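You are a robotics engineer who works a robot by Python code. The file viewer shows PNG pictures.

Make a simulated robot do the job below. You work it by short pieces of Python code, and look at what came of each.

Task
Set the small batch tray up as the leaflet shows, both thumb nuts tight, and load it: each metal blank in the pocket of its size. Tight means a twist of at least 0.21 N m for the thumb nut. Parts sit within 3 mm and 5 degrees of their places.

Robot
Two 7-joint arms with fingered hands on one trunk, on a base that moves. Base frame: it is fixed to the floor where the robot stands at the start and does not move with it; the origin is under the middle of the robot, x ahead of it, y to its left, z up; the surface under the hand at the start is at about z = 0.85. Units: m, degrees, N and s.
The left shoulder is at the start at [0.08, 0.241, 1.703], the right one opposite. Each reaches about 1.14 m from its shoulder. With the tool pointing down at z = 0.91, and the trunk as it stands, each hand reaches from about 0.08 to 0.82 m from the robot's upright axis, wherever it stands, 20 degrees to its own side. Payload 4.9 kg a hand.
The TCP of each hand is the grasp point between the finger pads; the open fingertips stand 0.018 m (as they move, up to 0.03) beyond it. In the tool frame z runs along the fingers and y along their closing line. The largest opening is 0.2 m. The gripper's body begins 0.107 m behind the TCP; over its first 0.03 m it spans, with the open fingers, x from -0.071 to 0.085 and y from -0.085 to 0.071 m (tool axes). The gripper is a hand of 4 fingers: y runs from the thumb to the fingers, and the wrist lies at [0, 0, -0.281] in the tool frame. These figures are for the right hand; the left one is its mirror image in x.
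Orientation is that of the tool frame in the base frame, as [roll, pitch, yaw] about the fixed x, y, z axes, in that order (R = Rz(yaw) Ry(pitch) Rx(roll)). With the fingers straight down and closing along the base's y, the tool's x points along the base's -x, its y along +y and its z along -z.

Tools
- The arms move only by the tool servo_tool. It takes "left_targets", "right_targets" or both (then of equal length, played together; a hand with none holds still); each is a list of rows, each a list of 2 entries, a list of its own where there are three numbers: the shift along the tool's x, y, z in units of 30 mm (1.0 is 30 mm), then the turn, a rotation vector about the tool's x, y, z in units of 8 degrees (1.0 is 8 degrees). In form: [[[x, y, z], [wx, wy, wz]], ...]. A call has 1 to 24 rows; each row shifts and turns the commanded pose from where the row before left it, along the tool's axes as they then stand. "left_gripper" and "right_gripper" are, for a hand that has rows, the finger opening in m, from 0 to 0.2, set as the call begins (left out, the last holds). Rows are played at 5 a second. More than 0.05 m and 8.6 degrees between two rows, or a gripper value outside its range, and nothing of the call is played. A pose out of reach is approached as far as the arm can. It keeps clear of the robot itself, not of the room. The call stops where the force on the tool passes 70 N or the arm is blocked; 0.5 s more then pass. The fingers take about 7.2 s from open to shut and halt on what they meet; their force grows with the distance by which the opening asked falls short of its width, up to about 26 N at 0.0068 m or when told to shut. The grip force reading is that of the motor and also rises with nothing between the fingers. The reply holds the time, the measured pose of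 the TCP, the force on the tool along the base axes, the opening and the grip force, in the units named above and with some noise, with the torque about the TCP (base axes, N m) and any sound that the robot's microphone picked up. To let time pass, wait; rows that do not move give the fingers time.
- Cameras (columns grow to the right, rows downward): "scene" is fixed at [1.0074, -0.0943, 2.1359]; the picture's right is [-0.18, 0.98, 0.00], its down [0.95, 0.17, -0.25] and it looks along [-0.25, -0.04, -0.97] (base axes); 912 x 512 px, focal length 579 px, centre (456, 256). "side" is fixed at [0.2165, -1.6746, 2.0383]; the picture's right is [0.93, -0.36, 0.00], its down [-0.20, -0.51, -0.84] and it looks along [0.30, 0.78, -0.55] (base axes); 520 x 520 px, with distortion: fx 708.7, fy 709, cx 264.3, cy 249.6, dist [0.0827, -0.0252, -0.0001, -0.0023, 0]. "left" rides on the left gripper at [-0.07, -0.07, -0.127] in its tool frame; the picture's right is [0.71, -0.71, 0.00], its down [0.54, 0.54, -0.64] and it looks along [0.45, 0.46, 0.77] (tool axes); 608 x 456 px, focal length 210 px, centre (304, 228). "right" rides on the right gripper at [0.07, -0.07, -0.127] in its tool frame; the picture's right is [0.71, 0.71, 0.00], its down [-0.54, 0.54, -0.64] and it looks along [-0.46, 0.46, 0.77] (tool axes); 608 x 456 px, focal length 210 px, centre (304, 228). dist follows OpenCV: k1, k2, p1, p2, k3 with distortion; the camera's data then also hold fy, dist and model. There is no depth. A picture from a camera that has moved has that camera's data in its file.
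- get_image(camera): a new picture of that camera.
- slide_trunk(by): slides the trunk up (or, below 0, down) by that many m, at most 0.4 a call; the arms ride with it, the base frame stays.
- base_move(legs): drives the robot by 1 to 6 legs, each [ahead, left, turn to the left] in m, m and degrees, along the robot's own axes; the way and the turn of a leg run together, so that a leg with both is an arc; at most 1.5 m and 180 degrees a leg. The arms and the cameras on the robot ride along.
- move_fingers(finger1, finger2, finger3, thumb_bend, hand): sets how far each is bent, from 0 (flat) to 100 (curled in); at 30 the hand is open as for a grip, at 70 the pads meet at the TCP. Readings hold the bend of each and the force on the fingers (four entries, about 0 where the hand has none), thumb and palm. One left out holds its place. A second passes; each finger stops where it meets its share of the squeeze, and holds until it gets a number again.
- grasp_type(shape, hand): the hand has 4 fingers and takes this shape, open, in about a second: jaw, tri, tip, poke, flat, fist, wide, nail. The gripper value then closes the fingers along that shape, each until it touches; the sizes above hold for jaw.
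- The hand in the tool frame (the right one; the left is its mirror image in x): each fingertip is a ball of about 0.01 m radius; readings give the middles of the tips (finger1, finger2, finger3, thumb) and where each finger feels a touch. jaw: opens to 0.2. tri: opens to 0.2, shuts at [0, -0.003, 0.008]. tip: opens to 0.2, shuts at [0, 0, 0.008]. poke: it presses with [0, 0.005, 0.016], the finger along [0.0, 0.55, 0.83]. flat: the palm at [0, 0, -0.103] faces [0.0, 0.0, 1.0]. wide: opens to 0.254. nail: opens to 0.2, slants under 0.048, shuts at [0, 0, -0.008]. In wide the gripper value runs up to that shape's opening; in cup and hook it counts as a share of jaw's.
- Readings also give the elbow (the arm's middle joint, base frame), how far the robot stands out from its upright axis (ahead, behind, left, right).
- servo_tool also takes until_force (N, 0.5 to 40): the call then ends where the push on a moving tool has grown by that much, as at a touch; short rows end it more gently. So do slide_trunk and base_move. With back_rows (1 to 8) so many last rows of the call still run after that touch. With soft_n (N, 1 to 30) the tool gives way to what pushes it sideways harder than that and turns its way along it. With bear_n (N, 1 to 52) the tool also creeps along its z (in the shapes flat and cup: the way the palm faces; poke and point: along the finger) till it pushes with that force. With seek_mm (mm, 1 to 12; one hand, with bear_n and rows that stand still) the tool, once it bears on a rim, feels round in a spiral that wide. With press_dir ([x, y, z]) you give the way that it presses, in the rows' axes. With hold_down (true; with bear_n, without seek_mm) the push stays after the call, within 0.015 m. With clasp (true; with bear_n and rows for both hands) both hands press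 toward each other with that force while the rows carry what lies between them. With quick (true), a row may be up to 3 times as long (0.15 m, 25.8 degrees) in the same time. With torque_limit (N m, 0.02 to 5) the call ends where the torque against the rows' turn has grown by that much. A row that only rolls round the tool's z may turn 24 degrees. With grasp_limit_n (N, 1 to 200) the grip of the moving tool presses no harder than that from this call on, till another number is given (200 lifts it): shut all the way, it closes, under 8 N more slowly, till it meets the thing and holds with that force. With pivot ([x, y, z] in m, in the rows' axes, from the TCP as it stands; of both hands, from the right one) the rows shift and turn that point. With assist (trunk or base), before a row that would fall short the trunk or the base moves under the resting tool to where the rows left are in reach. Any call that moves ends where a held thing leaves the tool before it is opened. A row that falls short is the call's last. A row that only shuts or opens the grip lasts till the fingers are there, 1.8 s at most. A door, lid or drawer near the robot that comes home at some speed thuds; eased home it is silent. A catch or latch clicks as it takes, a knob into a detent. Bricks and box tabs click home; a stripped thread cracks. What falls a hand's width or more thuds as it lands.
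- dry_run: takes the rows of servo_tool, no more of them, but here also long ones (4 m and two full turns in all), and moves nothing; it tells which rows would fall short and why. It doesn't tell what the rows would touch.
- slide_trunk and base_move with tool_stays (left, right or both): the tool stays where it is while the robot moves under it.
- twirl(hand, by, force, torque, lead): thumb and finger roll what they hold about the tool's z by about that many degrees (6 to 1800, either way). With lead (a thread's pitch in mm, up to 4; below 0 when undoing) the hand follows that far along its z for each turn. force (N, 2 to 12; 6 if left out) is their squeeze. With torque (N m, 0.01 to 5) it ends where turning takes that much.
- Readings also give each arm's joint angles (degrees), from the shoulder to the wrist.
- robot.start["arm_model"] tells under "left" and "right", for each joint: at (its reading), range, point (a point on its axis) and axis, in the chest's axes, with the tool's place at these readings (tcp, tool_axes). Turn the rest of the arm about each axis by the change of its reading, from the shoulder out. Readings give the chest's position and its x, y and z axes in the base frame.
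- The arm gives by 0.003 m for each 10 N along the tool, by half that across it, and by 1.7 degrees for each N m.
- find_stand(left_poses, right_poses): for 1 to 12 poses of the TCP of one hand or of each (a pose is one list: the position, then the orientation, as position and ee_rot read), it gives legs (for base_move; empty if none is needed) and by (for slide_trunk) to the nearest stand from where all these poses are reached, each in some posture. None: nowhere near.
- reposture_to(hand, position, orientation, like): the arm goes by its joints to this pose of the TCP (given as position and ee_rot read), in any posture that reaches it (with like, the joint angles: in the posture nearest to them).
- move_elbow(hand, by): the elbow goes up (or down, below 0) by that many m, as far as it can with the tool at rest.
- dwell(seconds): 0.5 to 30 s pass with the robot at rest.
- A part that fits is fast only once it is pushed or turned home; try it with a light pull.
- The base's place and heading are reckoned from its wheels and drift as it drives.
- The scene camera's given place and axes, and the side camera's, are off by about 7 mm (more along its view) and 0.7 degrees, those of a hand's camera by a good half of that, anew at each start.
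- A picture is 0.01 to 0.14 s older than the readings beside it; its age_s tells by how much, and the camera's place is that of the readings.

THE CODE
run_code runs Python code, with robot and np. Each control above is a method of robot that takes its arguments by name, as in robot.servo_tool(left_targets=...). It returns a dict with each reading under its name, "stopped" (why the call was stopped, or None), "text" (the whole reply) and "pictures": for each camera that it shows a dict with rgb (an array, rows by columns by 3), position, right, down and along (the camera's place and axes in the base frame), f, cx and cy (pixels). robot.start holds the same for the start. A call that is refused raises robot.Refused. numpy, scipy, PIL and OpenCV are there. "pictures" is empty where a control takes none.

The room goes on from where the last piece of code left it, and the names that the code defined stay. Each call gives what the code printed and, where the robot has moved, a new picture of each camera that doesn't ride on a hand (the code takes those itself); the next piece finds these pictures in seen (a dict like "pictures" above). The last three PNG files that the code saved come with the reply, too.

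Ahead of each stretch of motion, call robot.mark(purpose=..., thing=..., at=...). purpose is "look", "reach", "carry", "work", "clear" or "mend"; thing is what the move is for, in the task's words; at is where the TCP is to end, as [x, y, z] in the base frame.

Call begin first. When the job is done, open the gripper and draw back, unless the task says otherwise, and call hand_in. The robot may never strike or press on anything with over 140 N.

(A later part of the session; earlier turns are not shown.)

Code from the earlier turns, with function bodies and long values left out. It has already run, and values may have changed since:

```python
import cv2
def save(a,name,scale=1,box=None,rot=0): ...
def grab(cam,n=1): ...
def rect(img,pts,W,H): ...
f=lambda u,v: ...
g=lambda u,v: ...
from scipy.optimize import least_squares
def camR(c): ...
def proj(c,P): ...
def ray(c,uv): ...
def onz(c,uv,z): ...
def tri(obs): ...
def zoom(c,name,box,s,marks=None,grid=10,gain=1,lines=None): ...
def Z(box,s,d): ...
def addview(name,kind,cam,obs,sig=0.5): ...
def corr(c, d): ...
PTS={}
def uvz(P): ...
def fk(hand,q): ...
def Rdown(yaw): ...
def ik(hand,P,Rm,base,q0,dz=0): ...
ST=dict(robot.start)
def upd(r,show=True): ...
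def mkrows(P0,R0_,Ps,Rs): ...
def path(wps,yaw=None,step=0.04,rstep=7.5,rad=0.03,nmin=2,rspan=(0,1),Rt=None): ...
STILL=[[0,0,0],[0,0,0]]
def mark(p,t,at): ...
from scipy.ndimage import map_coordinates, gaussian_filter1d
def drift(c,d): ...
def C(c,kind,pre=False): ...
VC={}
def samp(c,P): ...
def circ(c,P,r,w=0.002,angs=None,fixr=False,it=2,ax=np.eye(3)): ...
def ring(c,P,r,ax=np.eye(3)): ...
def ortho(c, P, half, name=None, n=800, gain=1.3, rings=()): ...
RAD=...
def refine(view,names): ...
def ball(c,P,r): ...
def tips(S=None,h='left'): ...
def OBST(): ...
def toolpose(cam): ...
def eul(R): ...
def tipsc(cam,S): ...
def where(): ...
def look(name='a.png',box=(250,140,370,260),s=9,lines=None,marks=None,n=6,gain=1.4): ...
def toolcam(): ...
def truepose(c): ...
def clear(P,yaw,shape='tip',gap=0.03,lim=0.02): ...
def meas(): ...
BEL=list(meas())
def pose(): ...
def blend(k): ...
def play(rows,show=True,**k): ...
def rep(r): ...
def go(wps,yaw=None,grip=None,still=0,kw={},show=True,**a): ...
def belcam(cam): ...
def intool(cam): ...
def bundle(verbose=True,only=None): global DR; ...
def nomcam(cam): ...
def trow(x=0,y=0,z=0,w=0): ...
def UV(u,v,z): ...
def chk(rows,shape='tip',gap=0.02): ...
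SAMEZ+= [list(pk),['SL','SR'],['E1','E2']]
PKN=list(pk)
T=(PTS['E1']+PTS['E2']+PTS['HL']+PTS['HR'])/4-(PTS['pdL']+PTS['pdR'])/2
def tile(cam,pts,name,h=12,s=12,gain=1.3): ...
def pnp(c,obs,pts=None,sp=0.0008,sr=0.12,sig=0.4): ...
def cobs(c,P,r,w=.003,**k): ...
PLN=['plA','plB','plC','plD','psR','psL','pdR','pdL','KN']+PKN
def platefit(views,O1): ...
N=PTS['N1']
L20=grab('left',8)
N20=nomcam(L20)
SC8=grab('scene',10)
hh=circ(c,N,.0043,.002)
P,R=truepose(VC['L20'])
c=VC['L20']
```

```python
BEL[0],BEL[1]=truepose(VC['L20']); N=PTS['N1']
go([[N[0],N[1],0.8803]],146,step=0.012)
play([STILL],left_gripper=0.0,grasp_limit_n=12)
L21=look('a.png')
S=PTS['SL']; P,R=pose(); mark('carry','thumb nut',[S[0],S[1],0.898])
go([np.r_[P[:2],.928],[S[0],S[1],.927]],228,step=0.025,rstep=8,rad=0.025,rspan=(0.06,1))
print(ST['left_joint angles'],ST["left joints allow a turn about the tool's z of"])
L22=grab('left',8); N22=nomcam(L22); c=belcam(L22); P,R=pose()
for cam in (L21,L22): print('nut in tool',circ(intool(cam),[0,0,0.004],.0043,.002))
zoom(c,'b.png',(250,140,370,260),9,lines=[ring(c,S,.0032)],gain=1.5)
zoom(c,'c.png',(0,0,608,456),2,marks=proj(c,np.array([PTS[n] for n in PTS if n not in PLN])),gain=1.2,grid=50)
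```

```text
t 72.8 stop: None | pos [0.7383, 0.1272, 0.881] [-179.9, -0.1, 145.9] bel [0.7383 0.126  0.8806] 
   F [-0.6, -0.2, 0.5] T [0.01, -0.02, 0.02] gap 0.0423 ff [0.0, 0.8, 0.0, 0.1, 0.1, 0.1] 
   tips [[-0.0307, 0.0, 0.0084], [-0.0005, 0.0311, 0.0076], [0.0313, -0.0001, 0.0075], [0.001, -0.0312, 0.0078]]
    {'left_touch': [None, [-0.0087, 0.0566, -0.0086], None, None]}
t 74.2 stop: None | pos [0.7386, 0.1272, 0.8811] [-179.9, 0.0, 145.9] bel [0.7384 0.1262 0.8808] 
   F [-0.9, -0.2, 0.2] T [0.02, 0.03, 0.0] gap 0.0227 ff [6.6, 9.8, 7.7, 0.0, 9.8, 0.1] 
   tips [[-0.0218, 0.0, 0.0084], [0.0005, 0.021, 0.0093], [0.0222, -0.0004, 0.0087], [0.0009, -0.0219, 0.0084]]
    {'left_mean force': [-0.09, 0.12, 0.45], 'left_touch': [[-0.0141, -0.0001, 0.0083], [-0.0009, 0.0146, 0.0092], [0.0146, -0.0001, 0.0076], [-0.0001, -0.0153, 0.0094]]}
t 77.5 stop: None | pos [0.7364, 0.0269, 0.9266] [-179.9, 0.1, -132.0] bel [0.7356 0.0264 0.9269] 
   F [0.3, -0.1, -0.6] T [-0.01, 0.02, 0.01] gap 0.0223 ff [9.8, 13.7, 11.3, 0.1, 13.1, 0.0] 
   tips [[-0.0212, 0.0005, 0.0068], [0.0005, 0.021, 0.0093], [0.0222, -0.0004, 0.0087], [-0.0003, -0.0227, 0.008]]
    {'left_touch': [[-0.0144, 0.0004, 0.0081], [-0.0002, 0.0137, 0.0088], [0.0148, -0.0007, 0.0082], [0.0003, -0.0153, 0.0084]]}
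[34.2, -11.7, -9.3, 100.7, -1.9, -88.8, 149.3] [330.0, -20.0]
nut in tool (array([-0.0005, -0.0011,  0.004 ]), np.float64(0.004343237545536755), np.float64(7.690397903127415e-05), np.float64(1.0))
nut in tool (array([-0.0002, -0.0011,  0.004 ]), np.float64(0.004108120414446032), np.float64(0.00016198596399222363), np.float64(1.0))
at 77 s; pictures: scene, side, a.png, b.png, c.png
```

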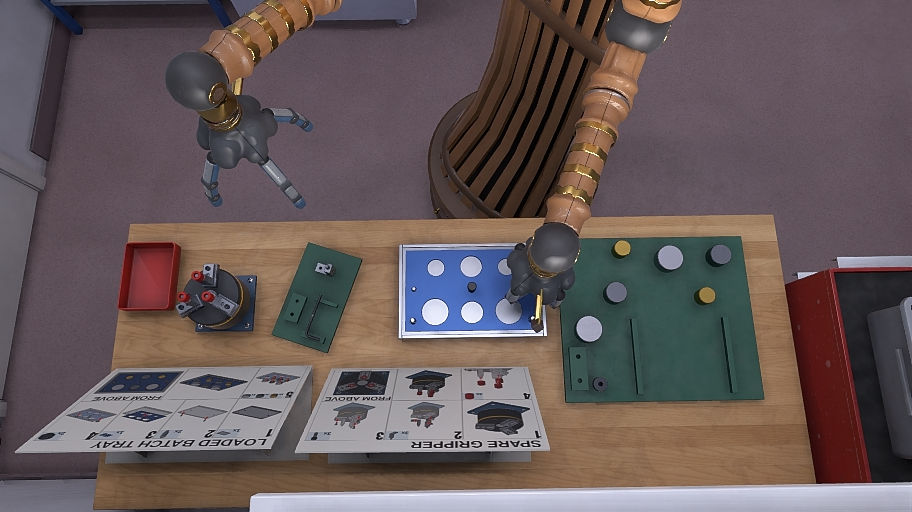

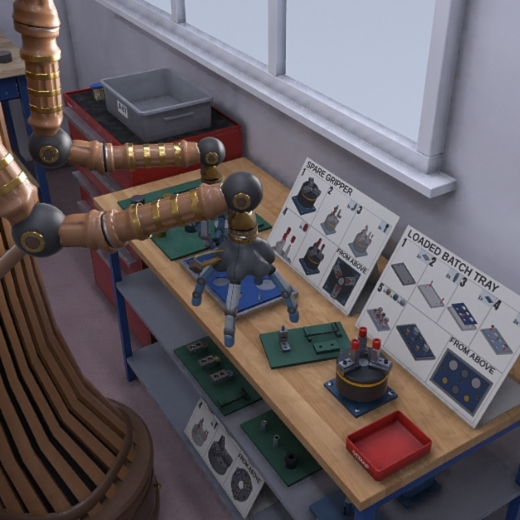

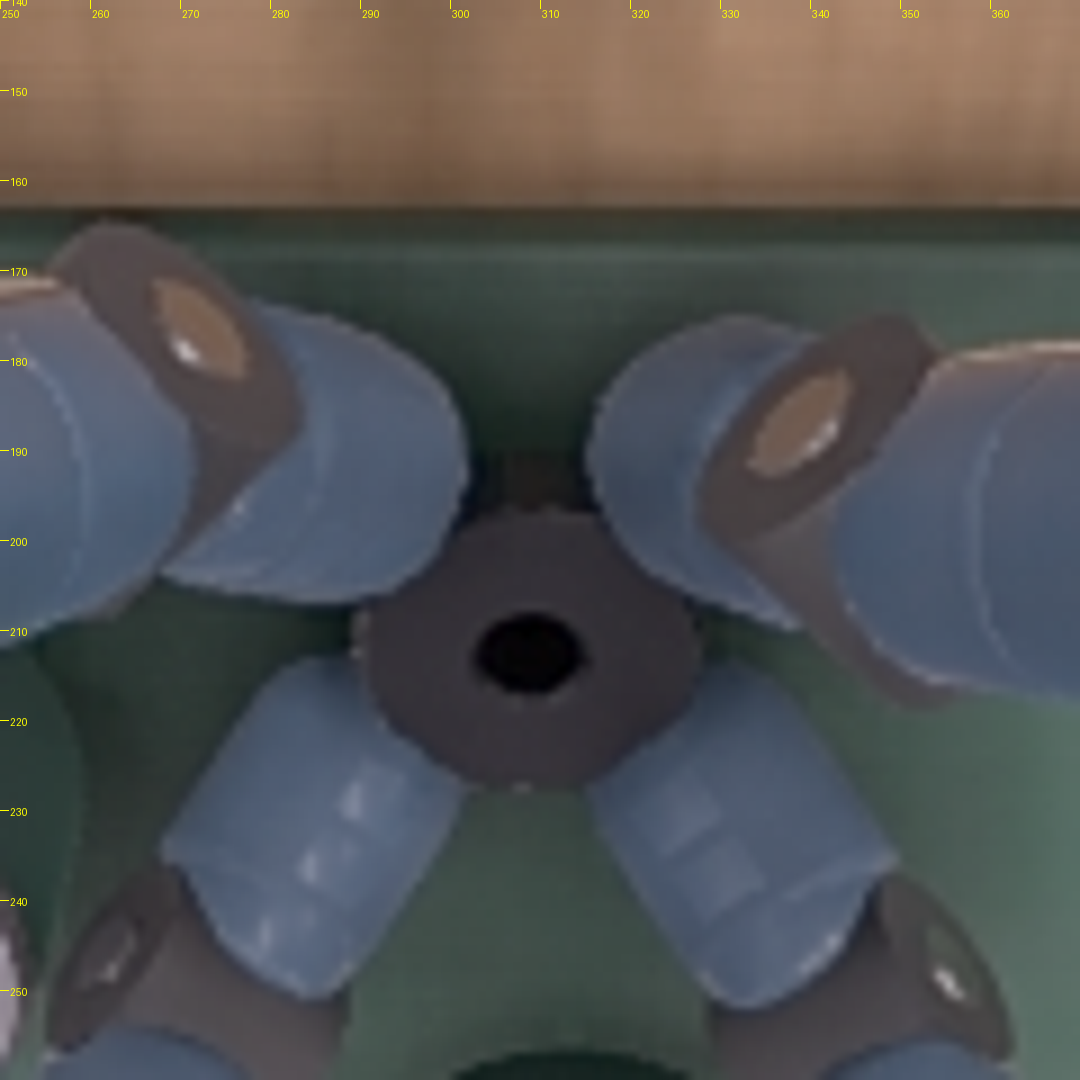

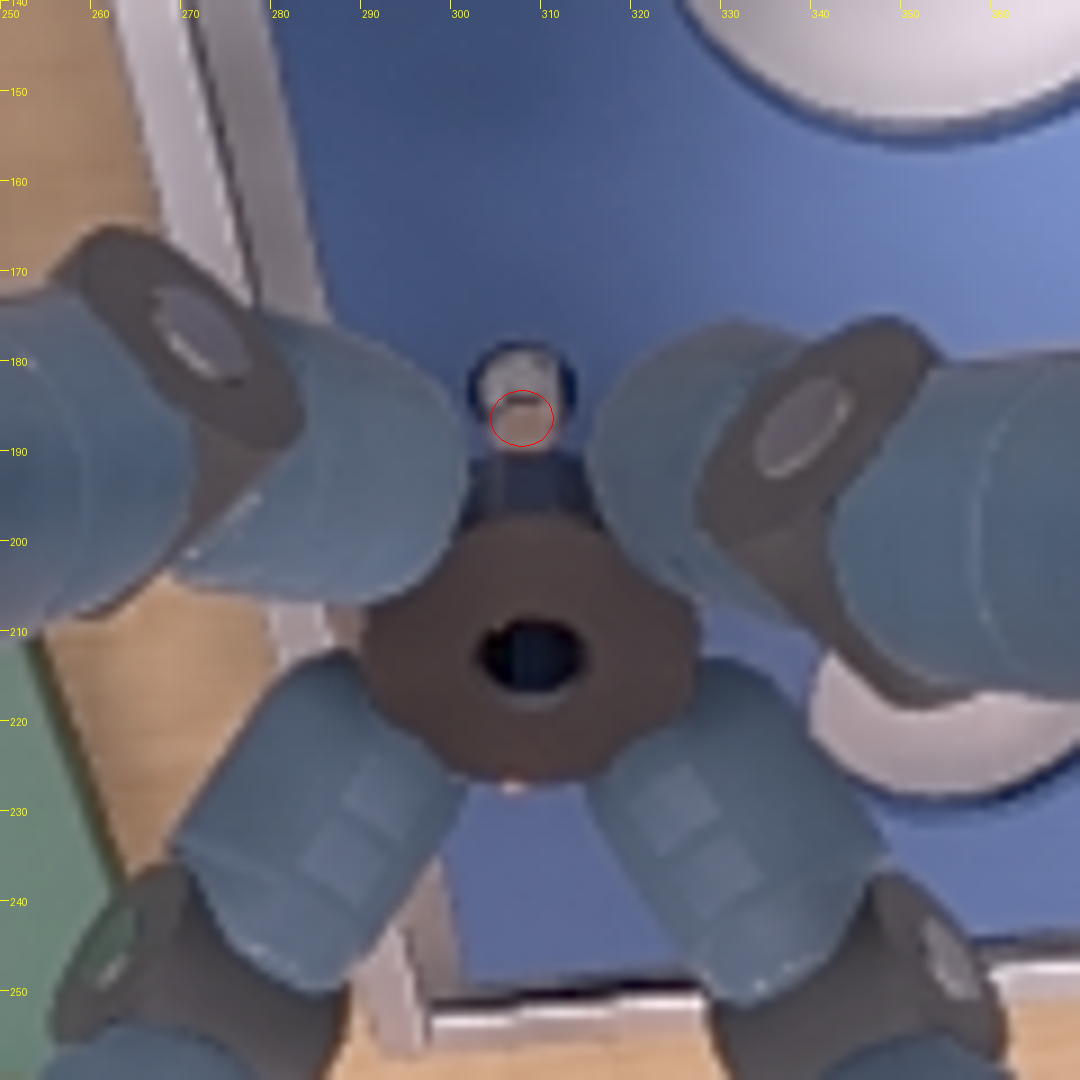

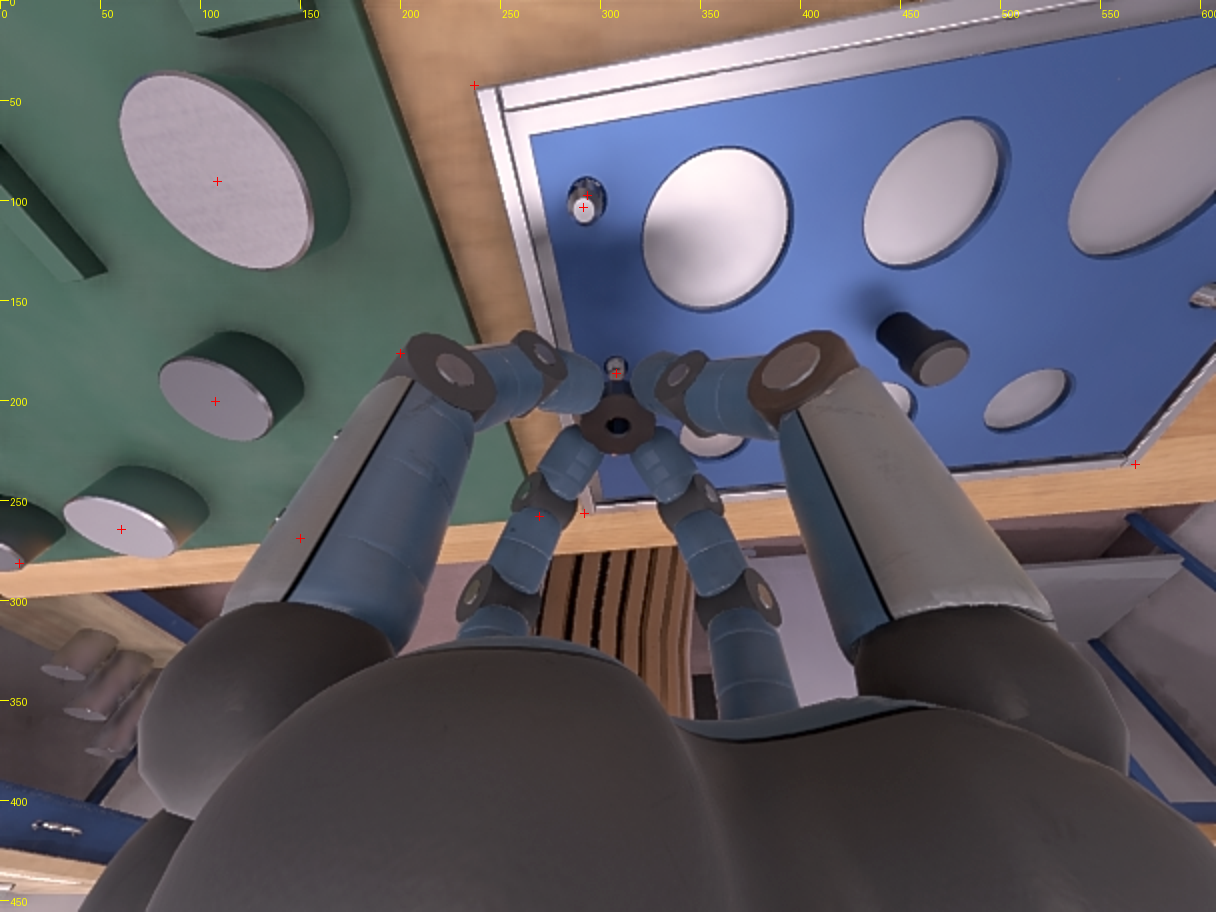

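```python
QN=['q'+n[1:] for n in PKN]
for n,qn in zip(PKN,QN): PTS[qn]=PTS[n]+T-[0,0,.007]; RAD[qn]=RAD[n]
SAMEZ.append(QN)
addview('L22','left',N22,dict(SL=np.array([308.1,188.0]),E1=np.array([291.8,104.7]),trC=np.array([238.,44.5])),0.3)
refine('L22',['E1','G2','W1'])
bundle(only=['N2','SL','SR','E1','E2','W1','W2','G1','G2','Y1','Y2'])
c=VC['L22']; P,R=truepose(c); print(P,eul(R),'stud in tool',R.T@(PTS['SL']-P))
print('W2 now',circ(c,PTS['W2'],.0265,.003))
for z in (.004,.005): print('nut in tool',circ(intool(L22),[0,0,z],.0043,.002)[0])
```

```text
L22 E1 d 7.2 e 0.04 ok 1.00 shift px [0.2 0.5]
L22 G2 d 43.5 e 0.16 ok 0.98 shift px [0.2 1. ]
L22 W1 d 54.2 e 0.33 ok 1.00 shift px [-0.4  1.1]
SC0 rms 0.17 [0. 0. 0.] [0. 0. 0.] {}
R0 rms 0.32 [ 0.2 -0.   0. ] [0.04 0.02 0.05] {'D2': [-0.4, 1.2]}
SD0 rms 0.28 [0. 0. 0.] [0. 0. 0.] {'N2': [0.4, 0.8]}
L0 rms 0.2 [-0.1 -0.   0.2] [-0.03  0.01 -0.03] {}
L1 rms 0.16 [-0.2 -0.1 -0.2] [-0.   -0.04 -0.11] {}
L2 rms 0.19 [ 0.2 -0.6  0.7] [0.03 0.03 0.05] {}
L3 rms 0.25 [-0.4  0.2 -0.3] [0.13 0.11 0.11] {'psR': [-0.1, 0.6]}
L4 rms 0.23 [ 0.1 -0.2  0. ] [ 0.06 -0.02  0.06] {'trC': [-0.7, 0.1]}
L5 rms 0.12 [-0.5  0.4  0.6] [-0.04 -0.01  0.01] {}
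L8 rms 0.26 [-0.1 -0.3 -0.1] [-0.08 -0.24 -0.07] {'D2': [0.3, 0.7]}
L12 rms 0.2 [-0.8  0.1 -0. ] [-0.01 -0.01  0.08] {}
L15 rms 0.25 [ 0.1  0.3 -0.8] [ 0.01 -0.01 -0.13] {}
L14 rms 0.18 [0.8 0.3 0.1] [ 0.02 -0.09 -0.01] {}
L20 rms 0.14 [ 0.8  0.4 -0.1] [-0.18  0.09  0.  ] {}
L22 rms 0.09 [-0.1 -0.3  0.1] [ 0.09  0.04 -0.02] {}
drift [ 1.7434 -0.8656] 0.5338470007229994
scene [ 3.6604  4.3666 19.1118] [-0.1819 -0.0288  0.7007]
side [ 3.3573 -1.2196 -8.2234] [0.3061 0.2415 0.564 ]
left [-1.8961  2.2076  2.7179] [ 0.0063 -0.4914 -0.1833]
right [ 4.3205 -0.8446  0.381 ] [0.1631 0.092  0.2373]
E1 [0.803  0.0415 0.8891] [0.4 0.4 1. ]
E2 [ 0.8508 -0.2101  0.8891] [0.7 0.6 1.1]
G1 [0.5929 0.4268 0.8898] [0.9 0.9 1.1]
G2 [0.716  0.2109 0.8898] [0.4 0.5 1.1]
N2 [0.9134 0.2014 0.8765] [0.5 0.5 1.1]
SL [0.7349 0.0262 0.8795] [0.4 0.4 1.1]
SR [ 0.7819 -0.2212  0.8795] [0.5 0.6 1.1]
W1 [0.619  0.3186 0.8899] [0.7 0.7 1.1]
W2 [0.8043 0.1624 0.8899] [0.4 0.4 1.1]
Y1 [0.6156 0.2139 0.8892] [0.7 0.6 1.2]
Y2 [0.6891 0.4033 0.8892] [0.7 0.8 1.2]
[0.736  0.0264 0.9265] [-179.89    0.08 -131.96] stud in tool [0.0009 0.0007 0.047 ]
W2 now (array([0.8046, 0.1619, 0.8899]), np.float64(0.026570833609436576), np.float64(7.385632667307462e-05), np.float64(1.0))
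nut in tool [-0.0004 -0.0013  0.004 ]
nut in tool [ 0.0001 -0.0008  0.005 ]
at 77 s; pictures: none, as the robot has not moved
```

```python
BEL[0],BEL[1]=truepose(VC['L22'])
rows=[trow(.0004,.0007,.005),trow(.0004,.0007,.007),trow(z=.007),trow(z=.004)]+[trow(z=.002)]*8
r=play(rows,until_force=3)
L23=look('a.png')
print('nut in tool',circ(intool(L23),[0,0,.0045],.0043,.002)[0])
R9=grab('right',6); zoom(R9,'b.png',(515,195,595,255),12,gain=1.4)
```

```text
t 79.9 stop: stopped in row 9 (left hand): the force on the tool changed by as much as was asked; the commanded pose now lies on the row's line, as far along as the tool got | pos [0.7344, 0.027, 0.8978] [180.0, 0.1, -132.1] bel [0.7339 0.0269 0.8977] 
   F [0.5, 1.0, -0.4] T [0.03, 0.04, 0.0] gap 0.0222 ff [9.4, 13.8, 11.3, 0.0, 12.7, 0.1] 
   tips [[-0.021, 0.0005, 0.0085], [0.0014, 0.0212, 0.0092], [0.0222, -0.0004, 0.0087], [-0.0003, -0.0227, 0.008]]
    {'left_touch': [[-0.0143, -0.0002, 0.0077], [0.0002, 0.0144, 0.0098], [0.0147, 0.0002, 0.0083], [0.0001, -0.0147, 0.0078]], 'stopped in row 9 (left hand)': "the force on the tool changed by as much as was asked; the commanded pose now lies on the row's line, as far along as the tool got"}
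nut in tool [-0.0005 -0.0012  0.0045]
at 80 s; pictures: scene, side, a.png, b.png
```

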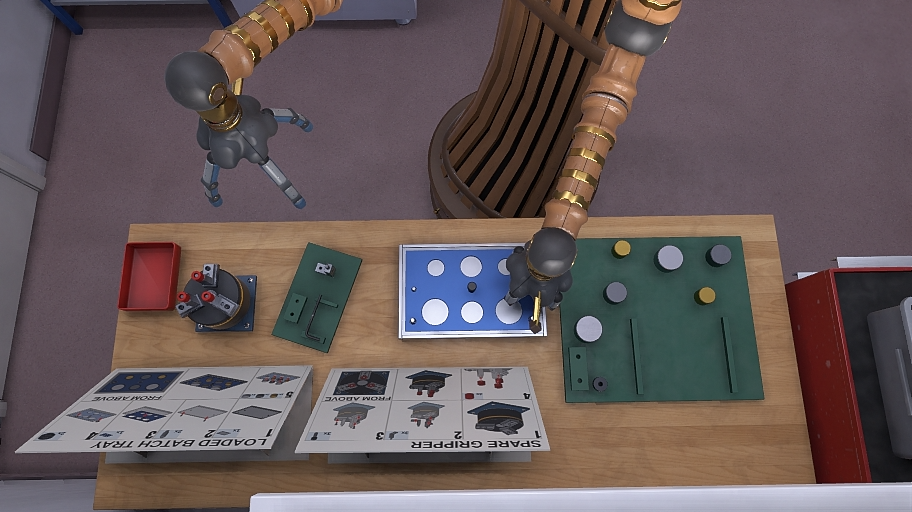

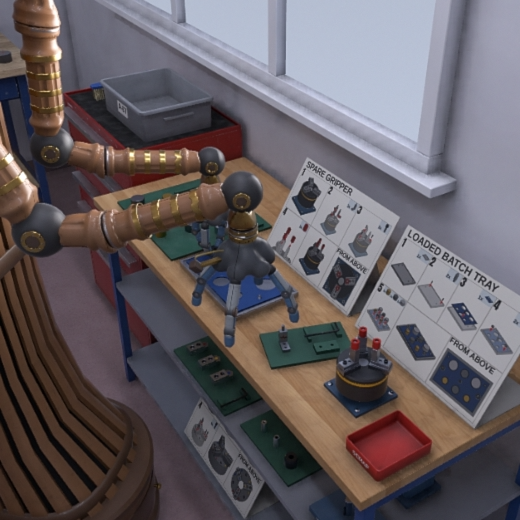

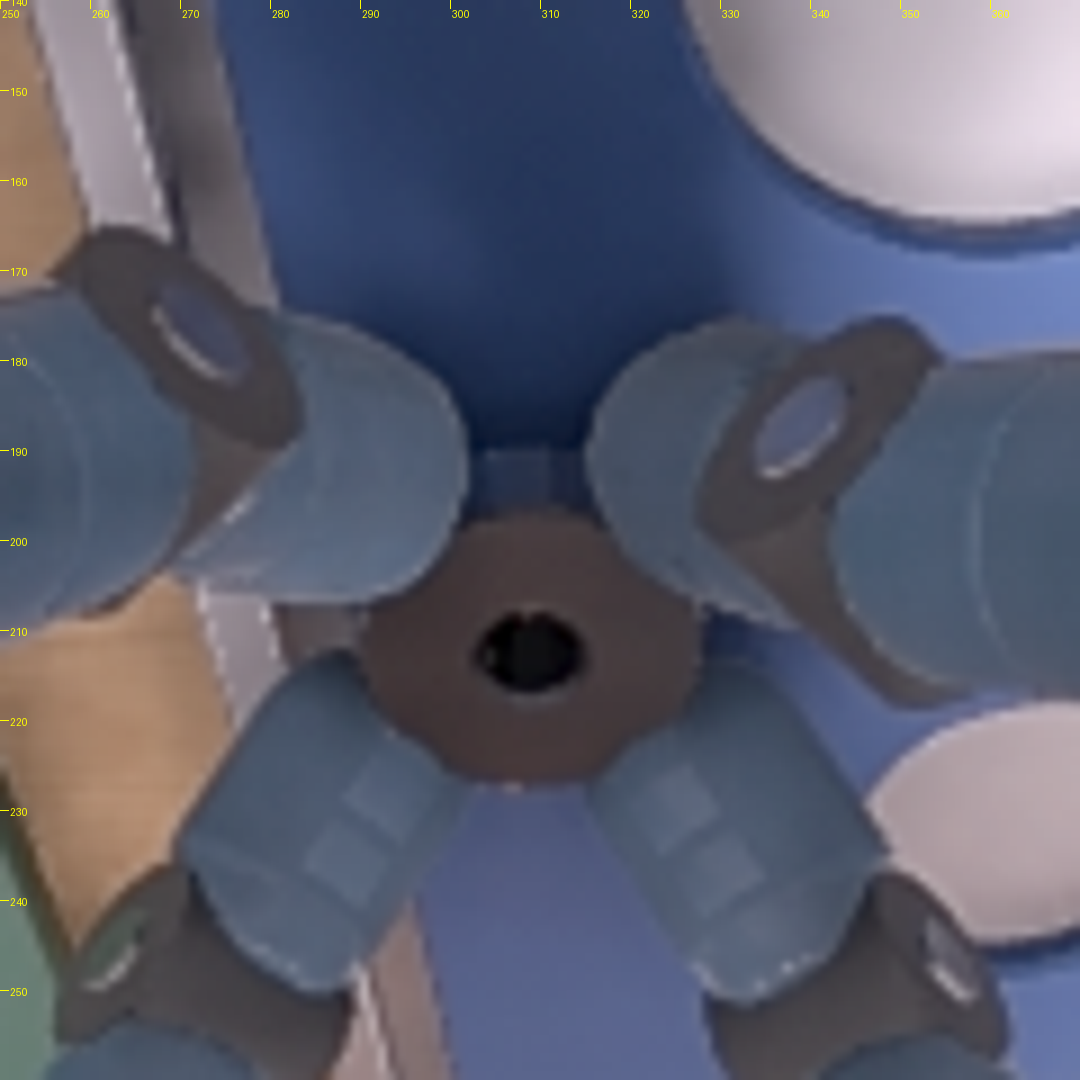

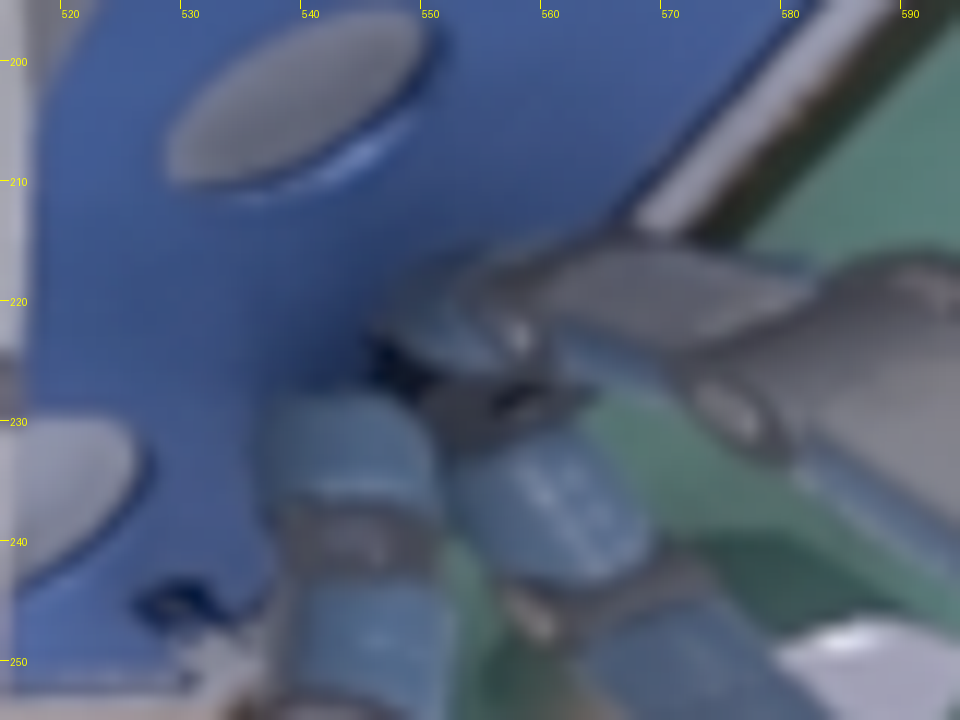

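```python
S=PTS['SL']; mark('work','thumb nut',[S[0],S[1],0.892])
def turn(deg,per=22,**k):
    n=int(np.ceil(abs(deg)/per)); return [trow(w=deg/n)]*n
rows=[trow(w=6),trow(w=12)]+turn(290,18)+[trow(w=8)]
r=play(rows,bear_n=3,torque_limit=0.15,pivot=[-0.0002,-0.0008,0])
print(ST['left_joint angles'],ST["left joints allow a turn about the tool's z of"])
L24=look('a.png')
print('nut in tool',circ(intool(L24),[0,0,.0045],.0043,.002)[0])
c=belcam(L24); zoom(c,'b.png',(0,0,608,456),2,marks=proj(c,np.array([PTS[n] for n in PTS if n not in PLN])),gain=1.2,grid=50)
```

```text
t 84.9 stop: None | pos [0.7343, 0.0265, 0.8969] [-180.0, -0.2, -88.1] bel [0.7339 0.026  0.8968] 
   F [-1.3, 2.5, 2.5] T [-0.04, 0.04, 0.06] gap 0.0228 ff [10.7, 14.9, 12.5, 0.0, 13.0, 0.0] 
   tips [[-0.0211, 0.0003, 0.0069], [0.0008, 0.0211, 0.0088], [0.0218, -0.0009, 0.0082], [0.0002, -0.0228, 0.0086]]
    {'left_touch': [[-0.0139, -0.0008, 0.0069], [-0.0001, 0.0148, 0.0088], [0.0151, 0.0004, 0.0086], [0.0, -0.0142, 0.0092]]}
[-6.3, -12.3, 22.6, 96.1, 4.9, -84.4, -157.9] [20.0, -340.0]
nut in tool [-0.     -0.0006  0.0045]
at 85 s; pictures: scene, side, a.png, b.png
```

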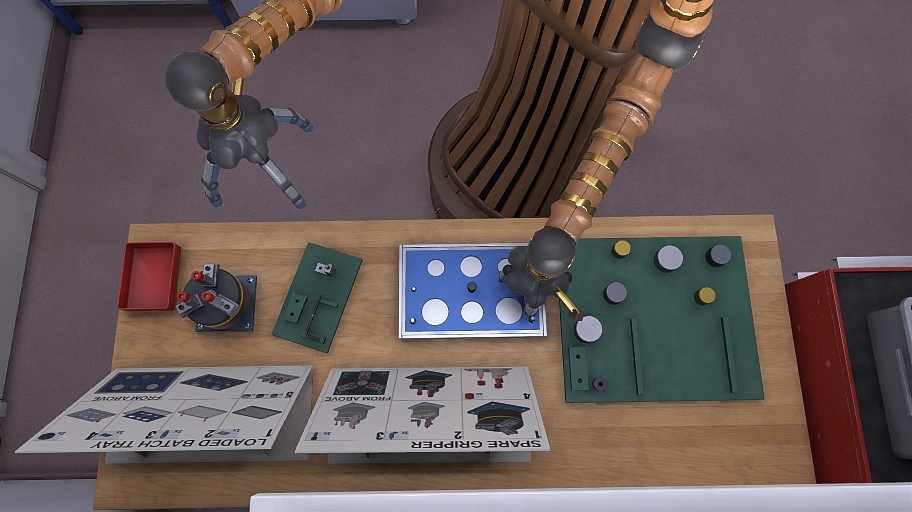

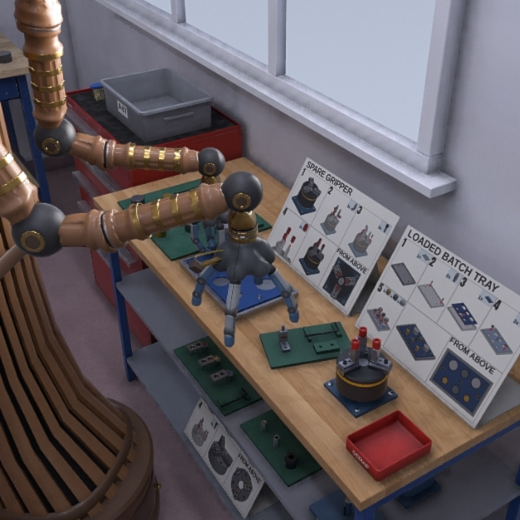

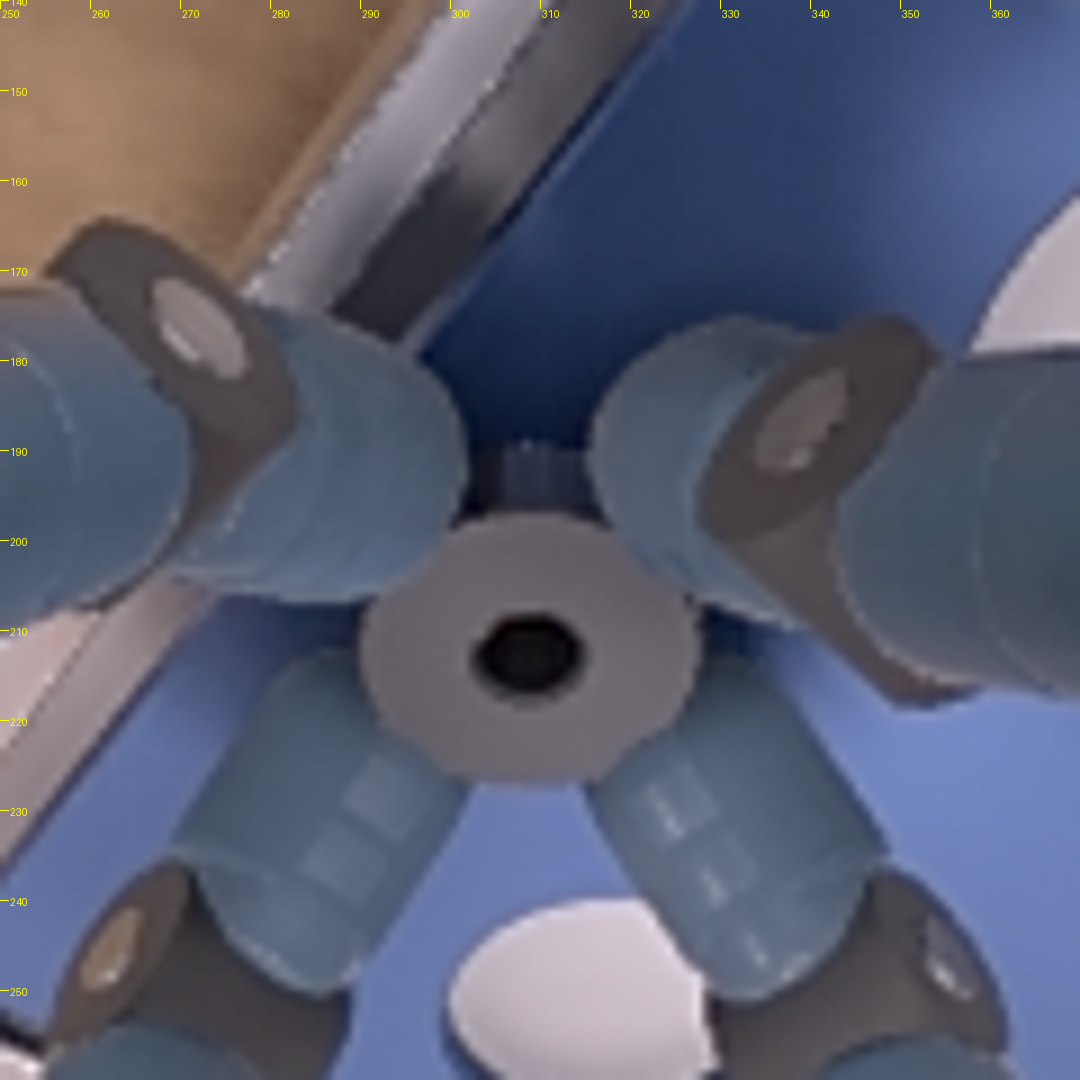

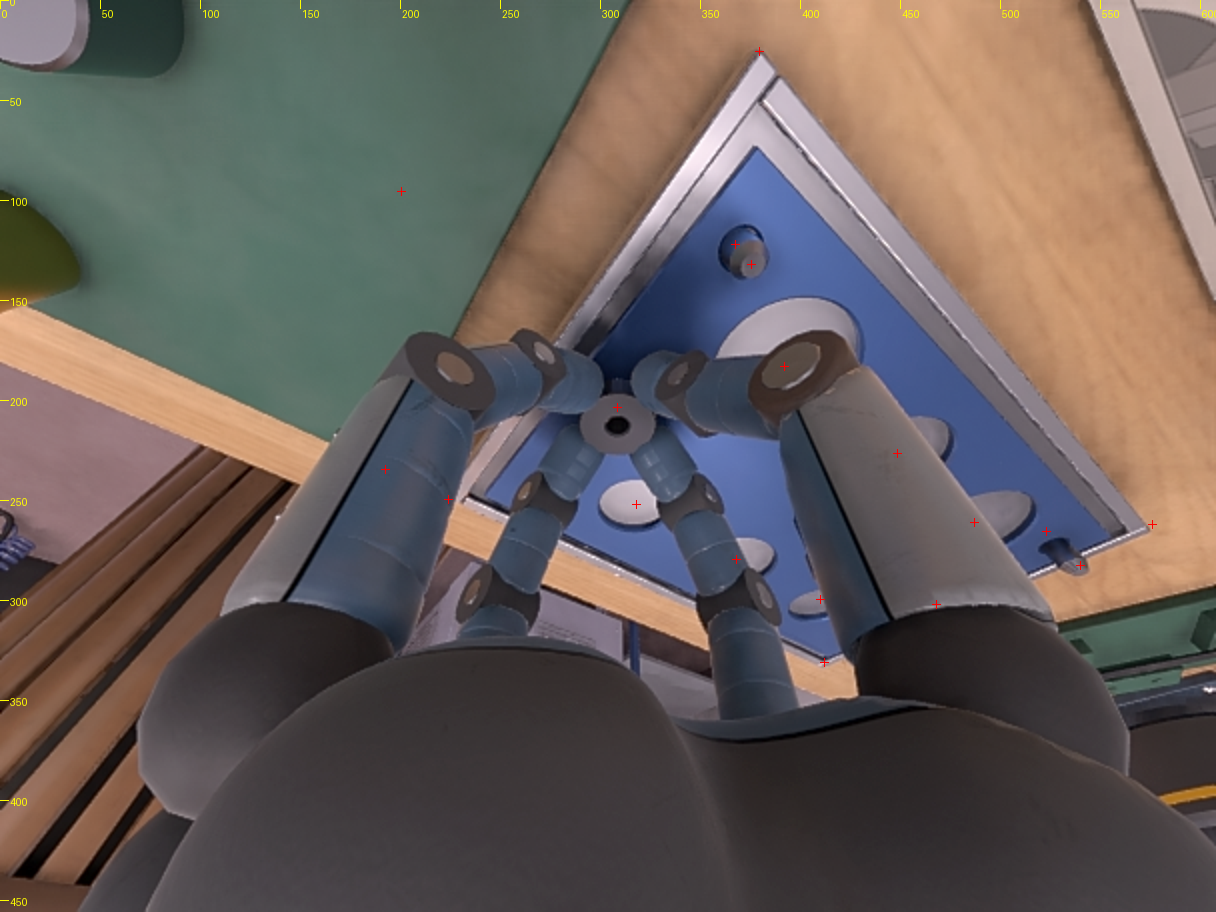

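```python
r=play([trow(z=-.0015)]*2+[STILL]*2)
```

```text
t 85.8 stop: None | pos [0.734, 0.0269, 0.8973] [-179.9, -0.3, -87.9] bel [0.7338 0.0263 0.8989] 
   F [-2.3, 1.2, -5.8] T [0.05, 0.06, 0.0] gap 0.0228 ff [9.8, 13.7, 12.0, 0.1, 12.4, 0.0] 
   tips [[-0.0211, 0.0003, 0.0069], [0.0008, 0.0211, 0.0088], [0.0217, 0.0001, 0.0087], [0.0002, -0.0228, 0.0086]]
    {'left_mean force': [-1.38, 1.87, -4.83], 'left_touch': [[-0.0135, -0.001, 0.0084], [-0.0002, 0.0147, 0.0091], [0.0147, 0.0005, 0.0076], [-0.0001, -0.0146, 0.0078]]}
at 86 s; pictures: scene, side
```

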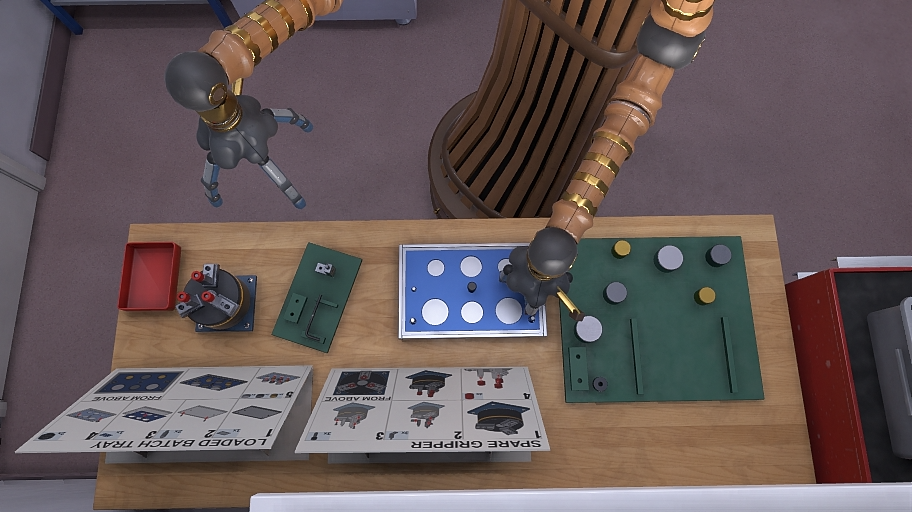

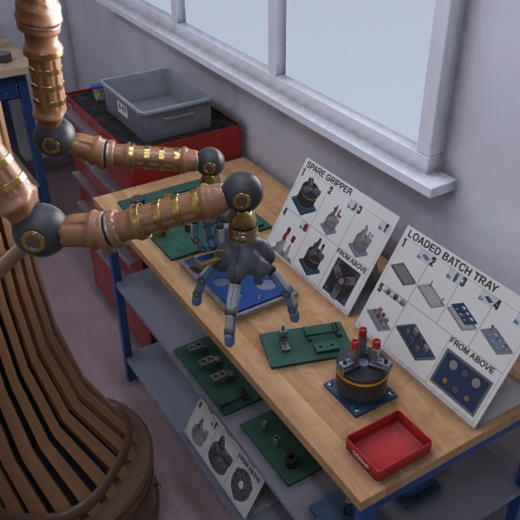

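```python
def nutfit(cam,z0=0.0045):
    t=intool(cam); a=np.r_[np.arange(-12,13,3)+45,np.arange(-12,13,3)+135,np.arange(-12,13,3)-45,np.arange(-9,10,3)+225]
    o=circ(t,[0,0,z0],.014,.0025,angs=a); i=circ(t,[0,0,z0],.0043,.002)
    return (o[0][:2]*1000).round(1),round(o[1]*2000,1),(i[0][:2]*1000).round(1)
def windback(S,z,deg=306):
    play([STILL],show=False,left_gripper=0.037); blend(1)
    print(' open: nut',nutfit(grab('left',4)),BEL[0])
    P,R=pose(); d=R.T@(np.r_[S[:2],z]-P); d[:2]*=0.7
    play([trow(*d,w=-8)]+turn(-(deg-20),23.9)+[trow(w=-12)],show=False)
    print(' back: nut',nutfit(grab('left',4)),BEL[0],ST['left_joint angles'])
def stroke(deg=306,lim=0.14):
    play([STILL],show=False,left_gripper=0.0)
    print(' shut: F',ST['left_ft_force'],ST['left_finger forces'],nutfit(grab('left',4)))
    y0=ST['left_ee_rot'][2]
    r=play([trow(w=10)]+turn(deg-20,20.5)+[trow(w=10)],torque_limit=lim)
    print(' turned',(y0-r['left_ee_rot'][2])%360,nutfit(grab('left',4)),ST['left_joint angles'])
    return r
windback(S,0.8968)
r=stroke()
L25=look('a.png')
```

```text
open: nut (array([-0.7, -0.7]), np.float64(28.5), array([-0.8, -0.7])) [0.7338 0.0262 0.8975]
 back: nut (array([-2.4,  0.3]), np.float64(29.2), array([-2.5,  0. ])) [0.7347 0.0262 0.8976] [30.6, -11.2, -6.5, 96.4, -1.2, -84.8, 140.6]
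 shut: F [0.5, 0.6, 1.0] [11.8, 12.9, 11.1, 0.0, 11.9, 0.1] (array([-1.6, -0.1]), np.float64(29.1), array([-1.6, -0.1]))
t 96.4 stop: None | pos [0.7363, 0.0253, 0.8968] [179.9, 0.1, -88.2] bel [0.7353 0.0258 0.8973] 
   F [0.9, 1.4, 0.1] T [0.03, -0.03, 0.0] gap 0.0233 ff [10.6, 12.0, 9.4, 0.0, 11.7, 0.1] 
   tips [[-0.0216, -0.0009, 0.0072], [-0.0005, 0.0228, 0.008], [0.0208, 0.0001, 0.0067], [-0.0001, -0.0195, 0.0075]]
    {'left_touch': [[-0.0153, -0.0002, 0.0076], [0.0002, 0.016, 0.0082], [0.0137, -0.0009, 0.0064], [0.0002, -0.013, 0.0077]]}
 turned 306.3 (array([-1.6,  0.2]), np.float64(28.4), array([-1.5,  0.2])) [-8.7, -12.3, 24.3, 96.0, 4.9, -84.7, -157.3]
at 96 s; pictures: scene, side, a.png
```

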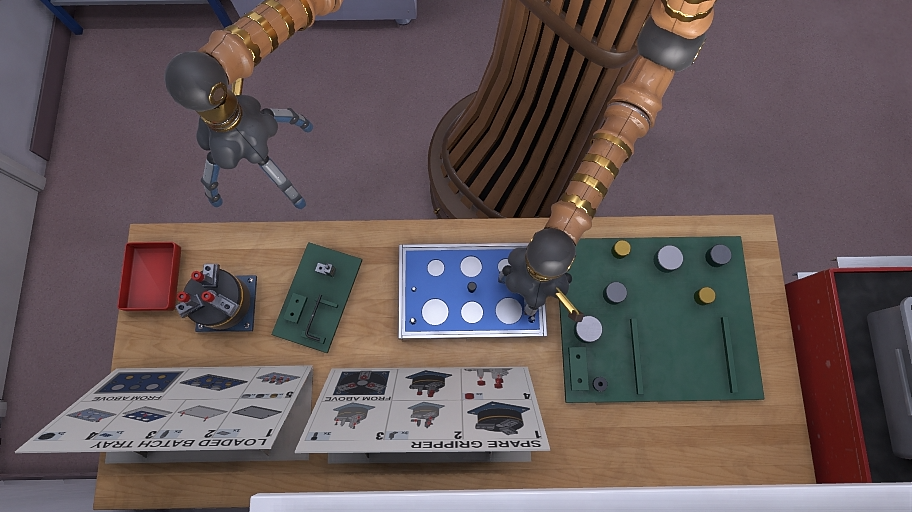

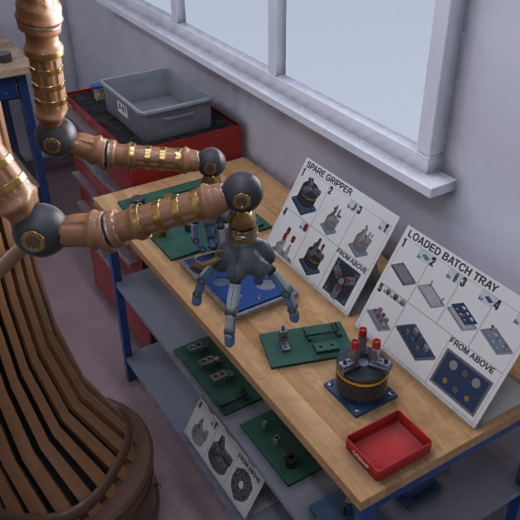

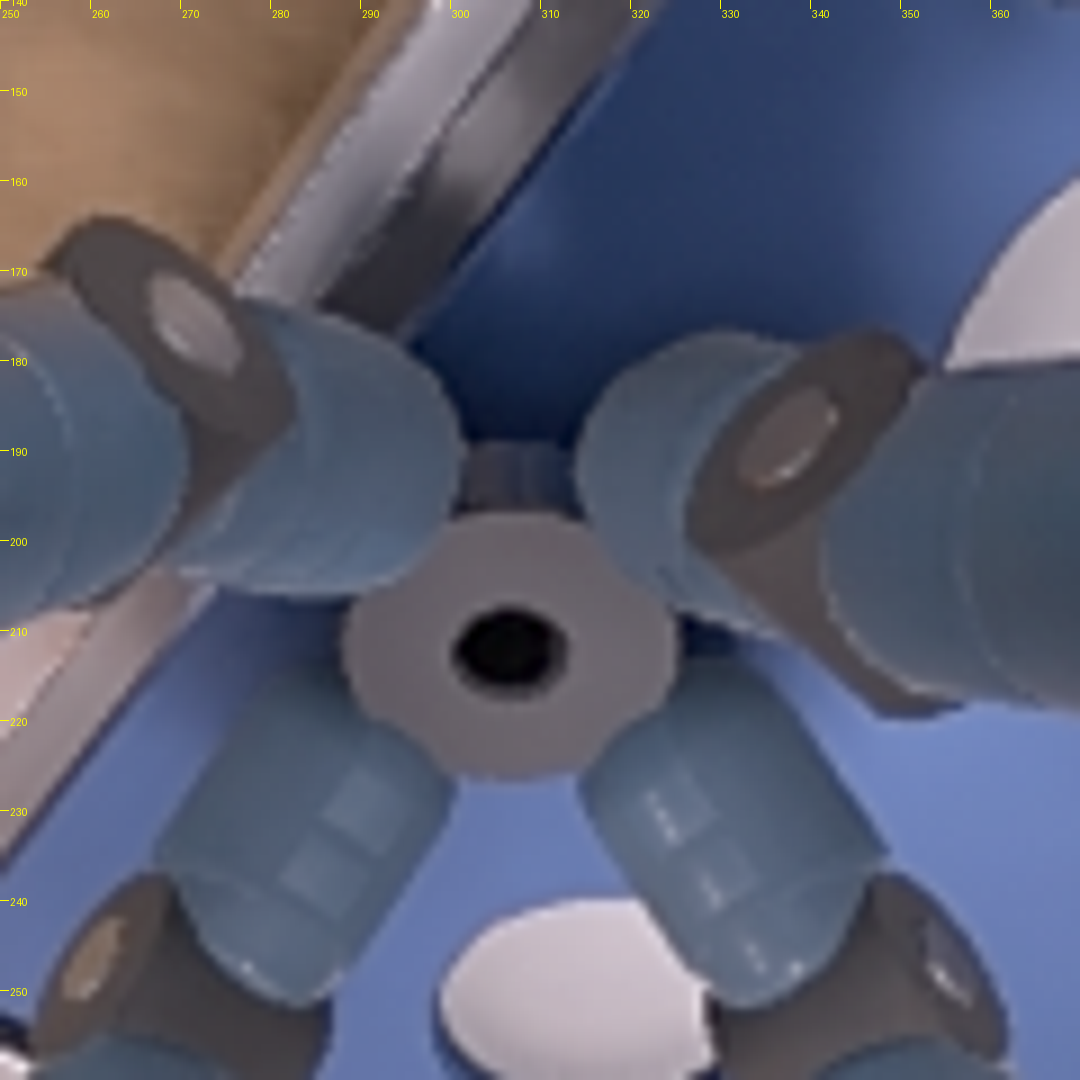

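```python
from scipy.ndimage import gaussian_filter
def relpose(cA,imgB,polys):
    # direct alignment: polys = [(pixel polygon in A, plane z)]
    X=[];I=[]
    def prep(im):
        g=im.astype(float).mean(2); return gaussian_filter(g,1.2)-gaussian_filter(g,6)
    gA,gB=prep(cA['rgb']),prep(imgB)
    for poly,z in polys:
        m=np.zeros(gA.shape,np.uint8); cv2.fillPoly(m,[np.int32(poly)],1); v,u=np.nonzero(m)
        d=np.c_[(u+.5-cA['cx'])/cA['f'],(v+.5-cA['cy'])/cA['f'],np.ones(len(u))]@camR(cA)
        X.append(cA['position']+d*((z-cA['position'][2])/d[:,2])[:,None]); I.append(gA[v,u])
    X=np.concatenate(X);I=np.concatenate(I)
    def f(d):
        uv=proj(corr(cA,d),X)-.5; return map_coordinates(gB,[uv[:,1],uv[:,0]],order=1,mode='nearest')-I
    s=least_squares(f,np.zeros(6),x_scale=1e-3,diff_step=None,loss='soft_l1',f_scale=2,jac='3-point',max_nfev=60)
    return corr(cA,s.x),np.abs(s.fun).mean()
cA=belcam(L24)
polys=[([(380,22),(578,262),(520,290),(440,160),(380,160),(285,165)],.871),([(395,5),(530,5),(600,150),(600,270)],.855),([(315,5),(372,5),(240,160),(230,160)],.855),([(300,238),(326,238),(345,300),(300,285)],.870)]
cB,e=relpose(cA,L25['rgb'],polys)
print(e,(truepose(cB)[0]-truepose(cA)[0])*1000,nutfit(L24),nutfit(L25))
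R10=grab('right',6); zoom(R10,'b.png',(515,195,595,255),12,gain=1.4)
```

```text
1.1741492711925539 [ 1.5911 -0.4864  0.663 ] (array([-0.2, -0.8]), np.float64(28.9), array([-0. , -0.6])) (array([-1.6,  0.2]), np.float64(28.4), array([-1.5,  0.2]))
at 96 s; pictures: b.png
```

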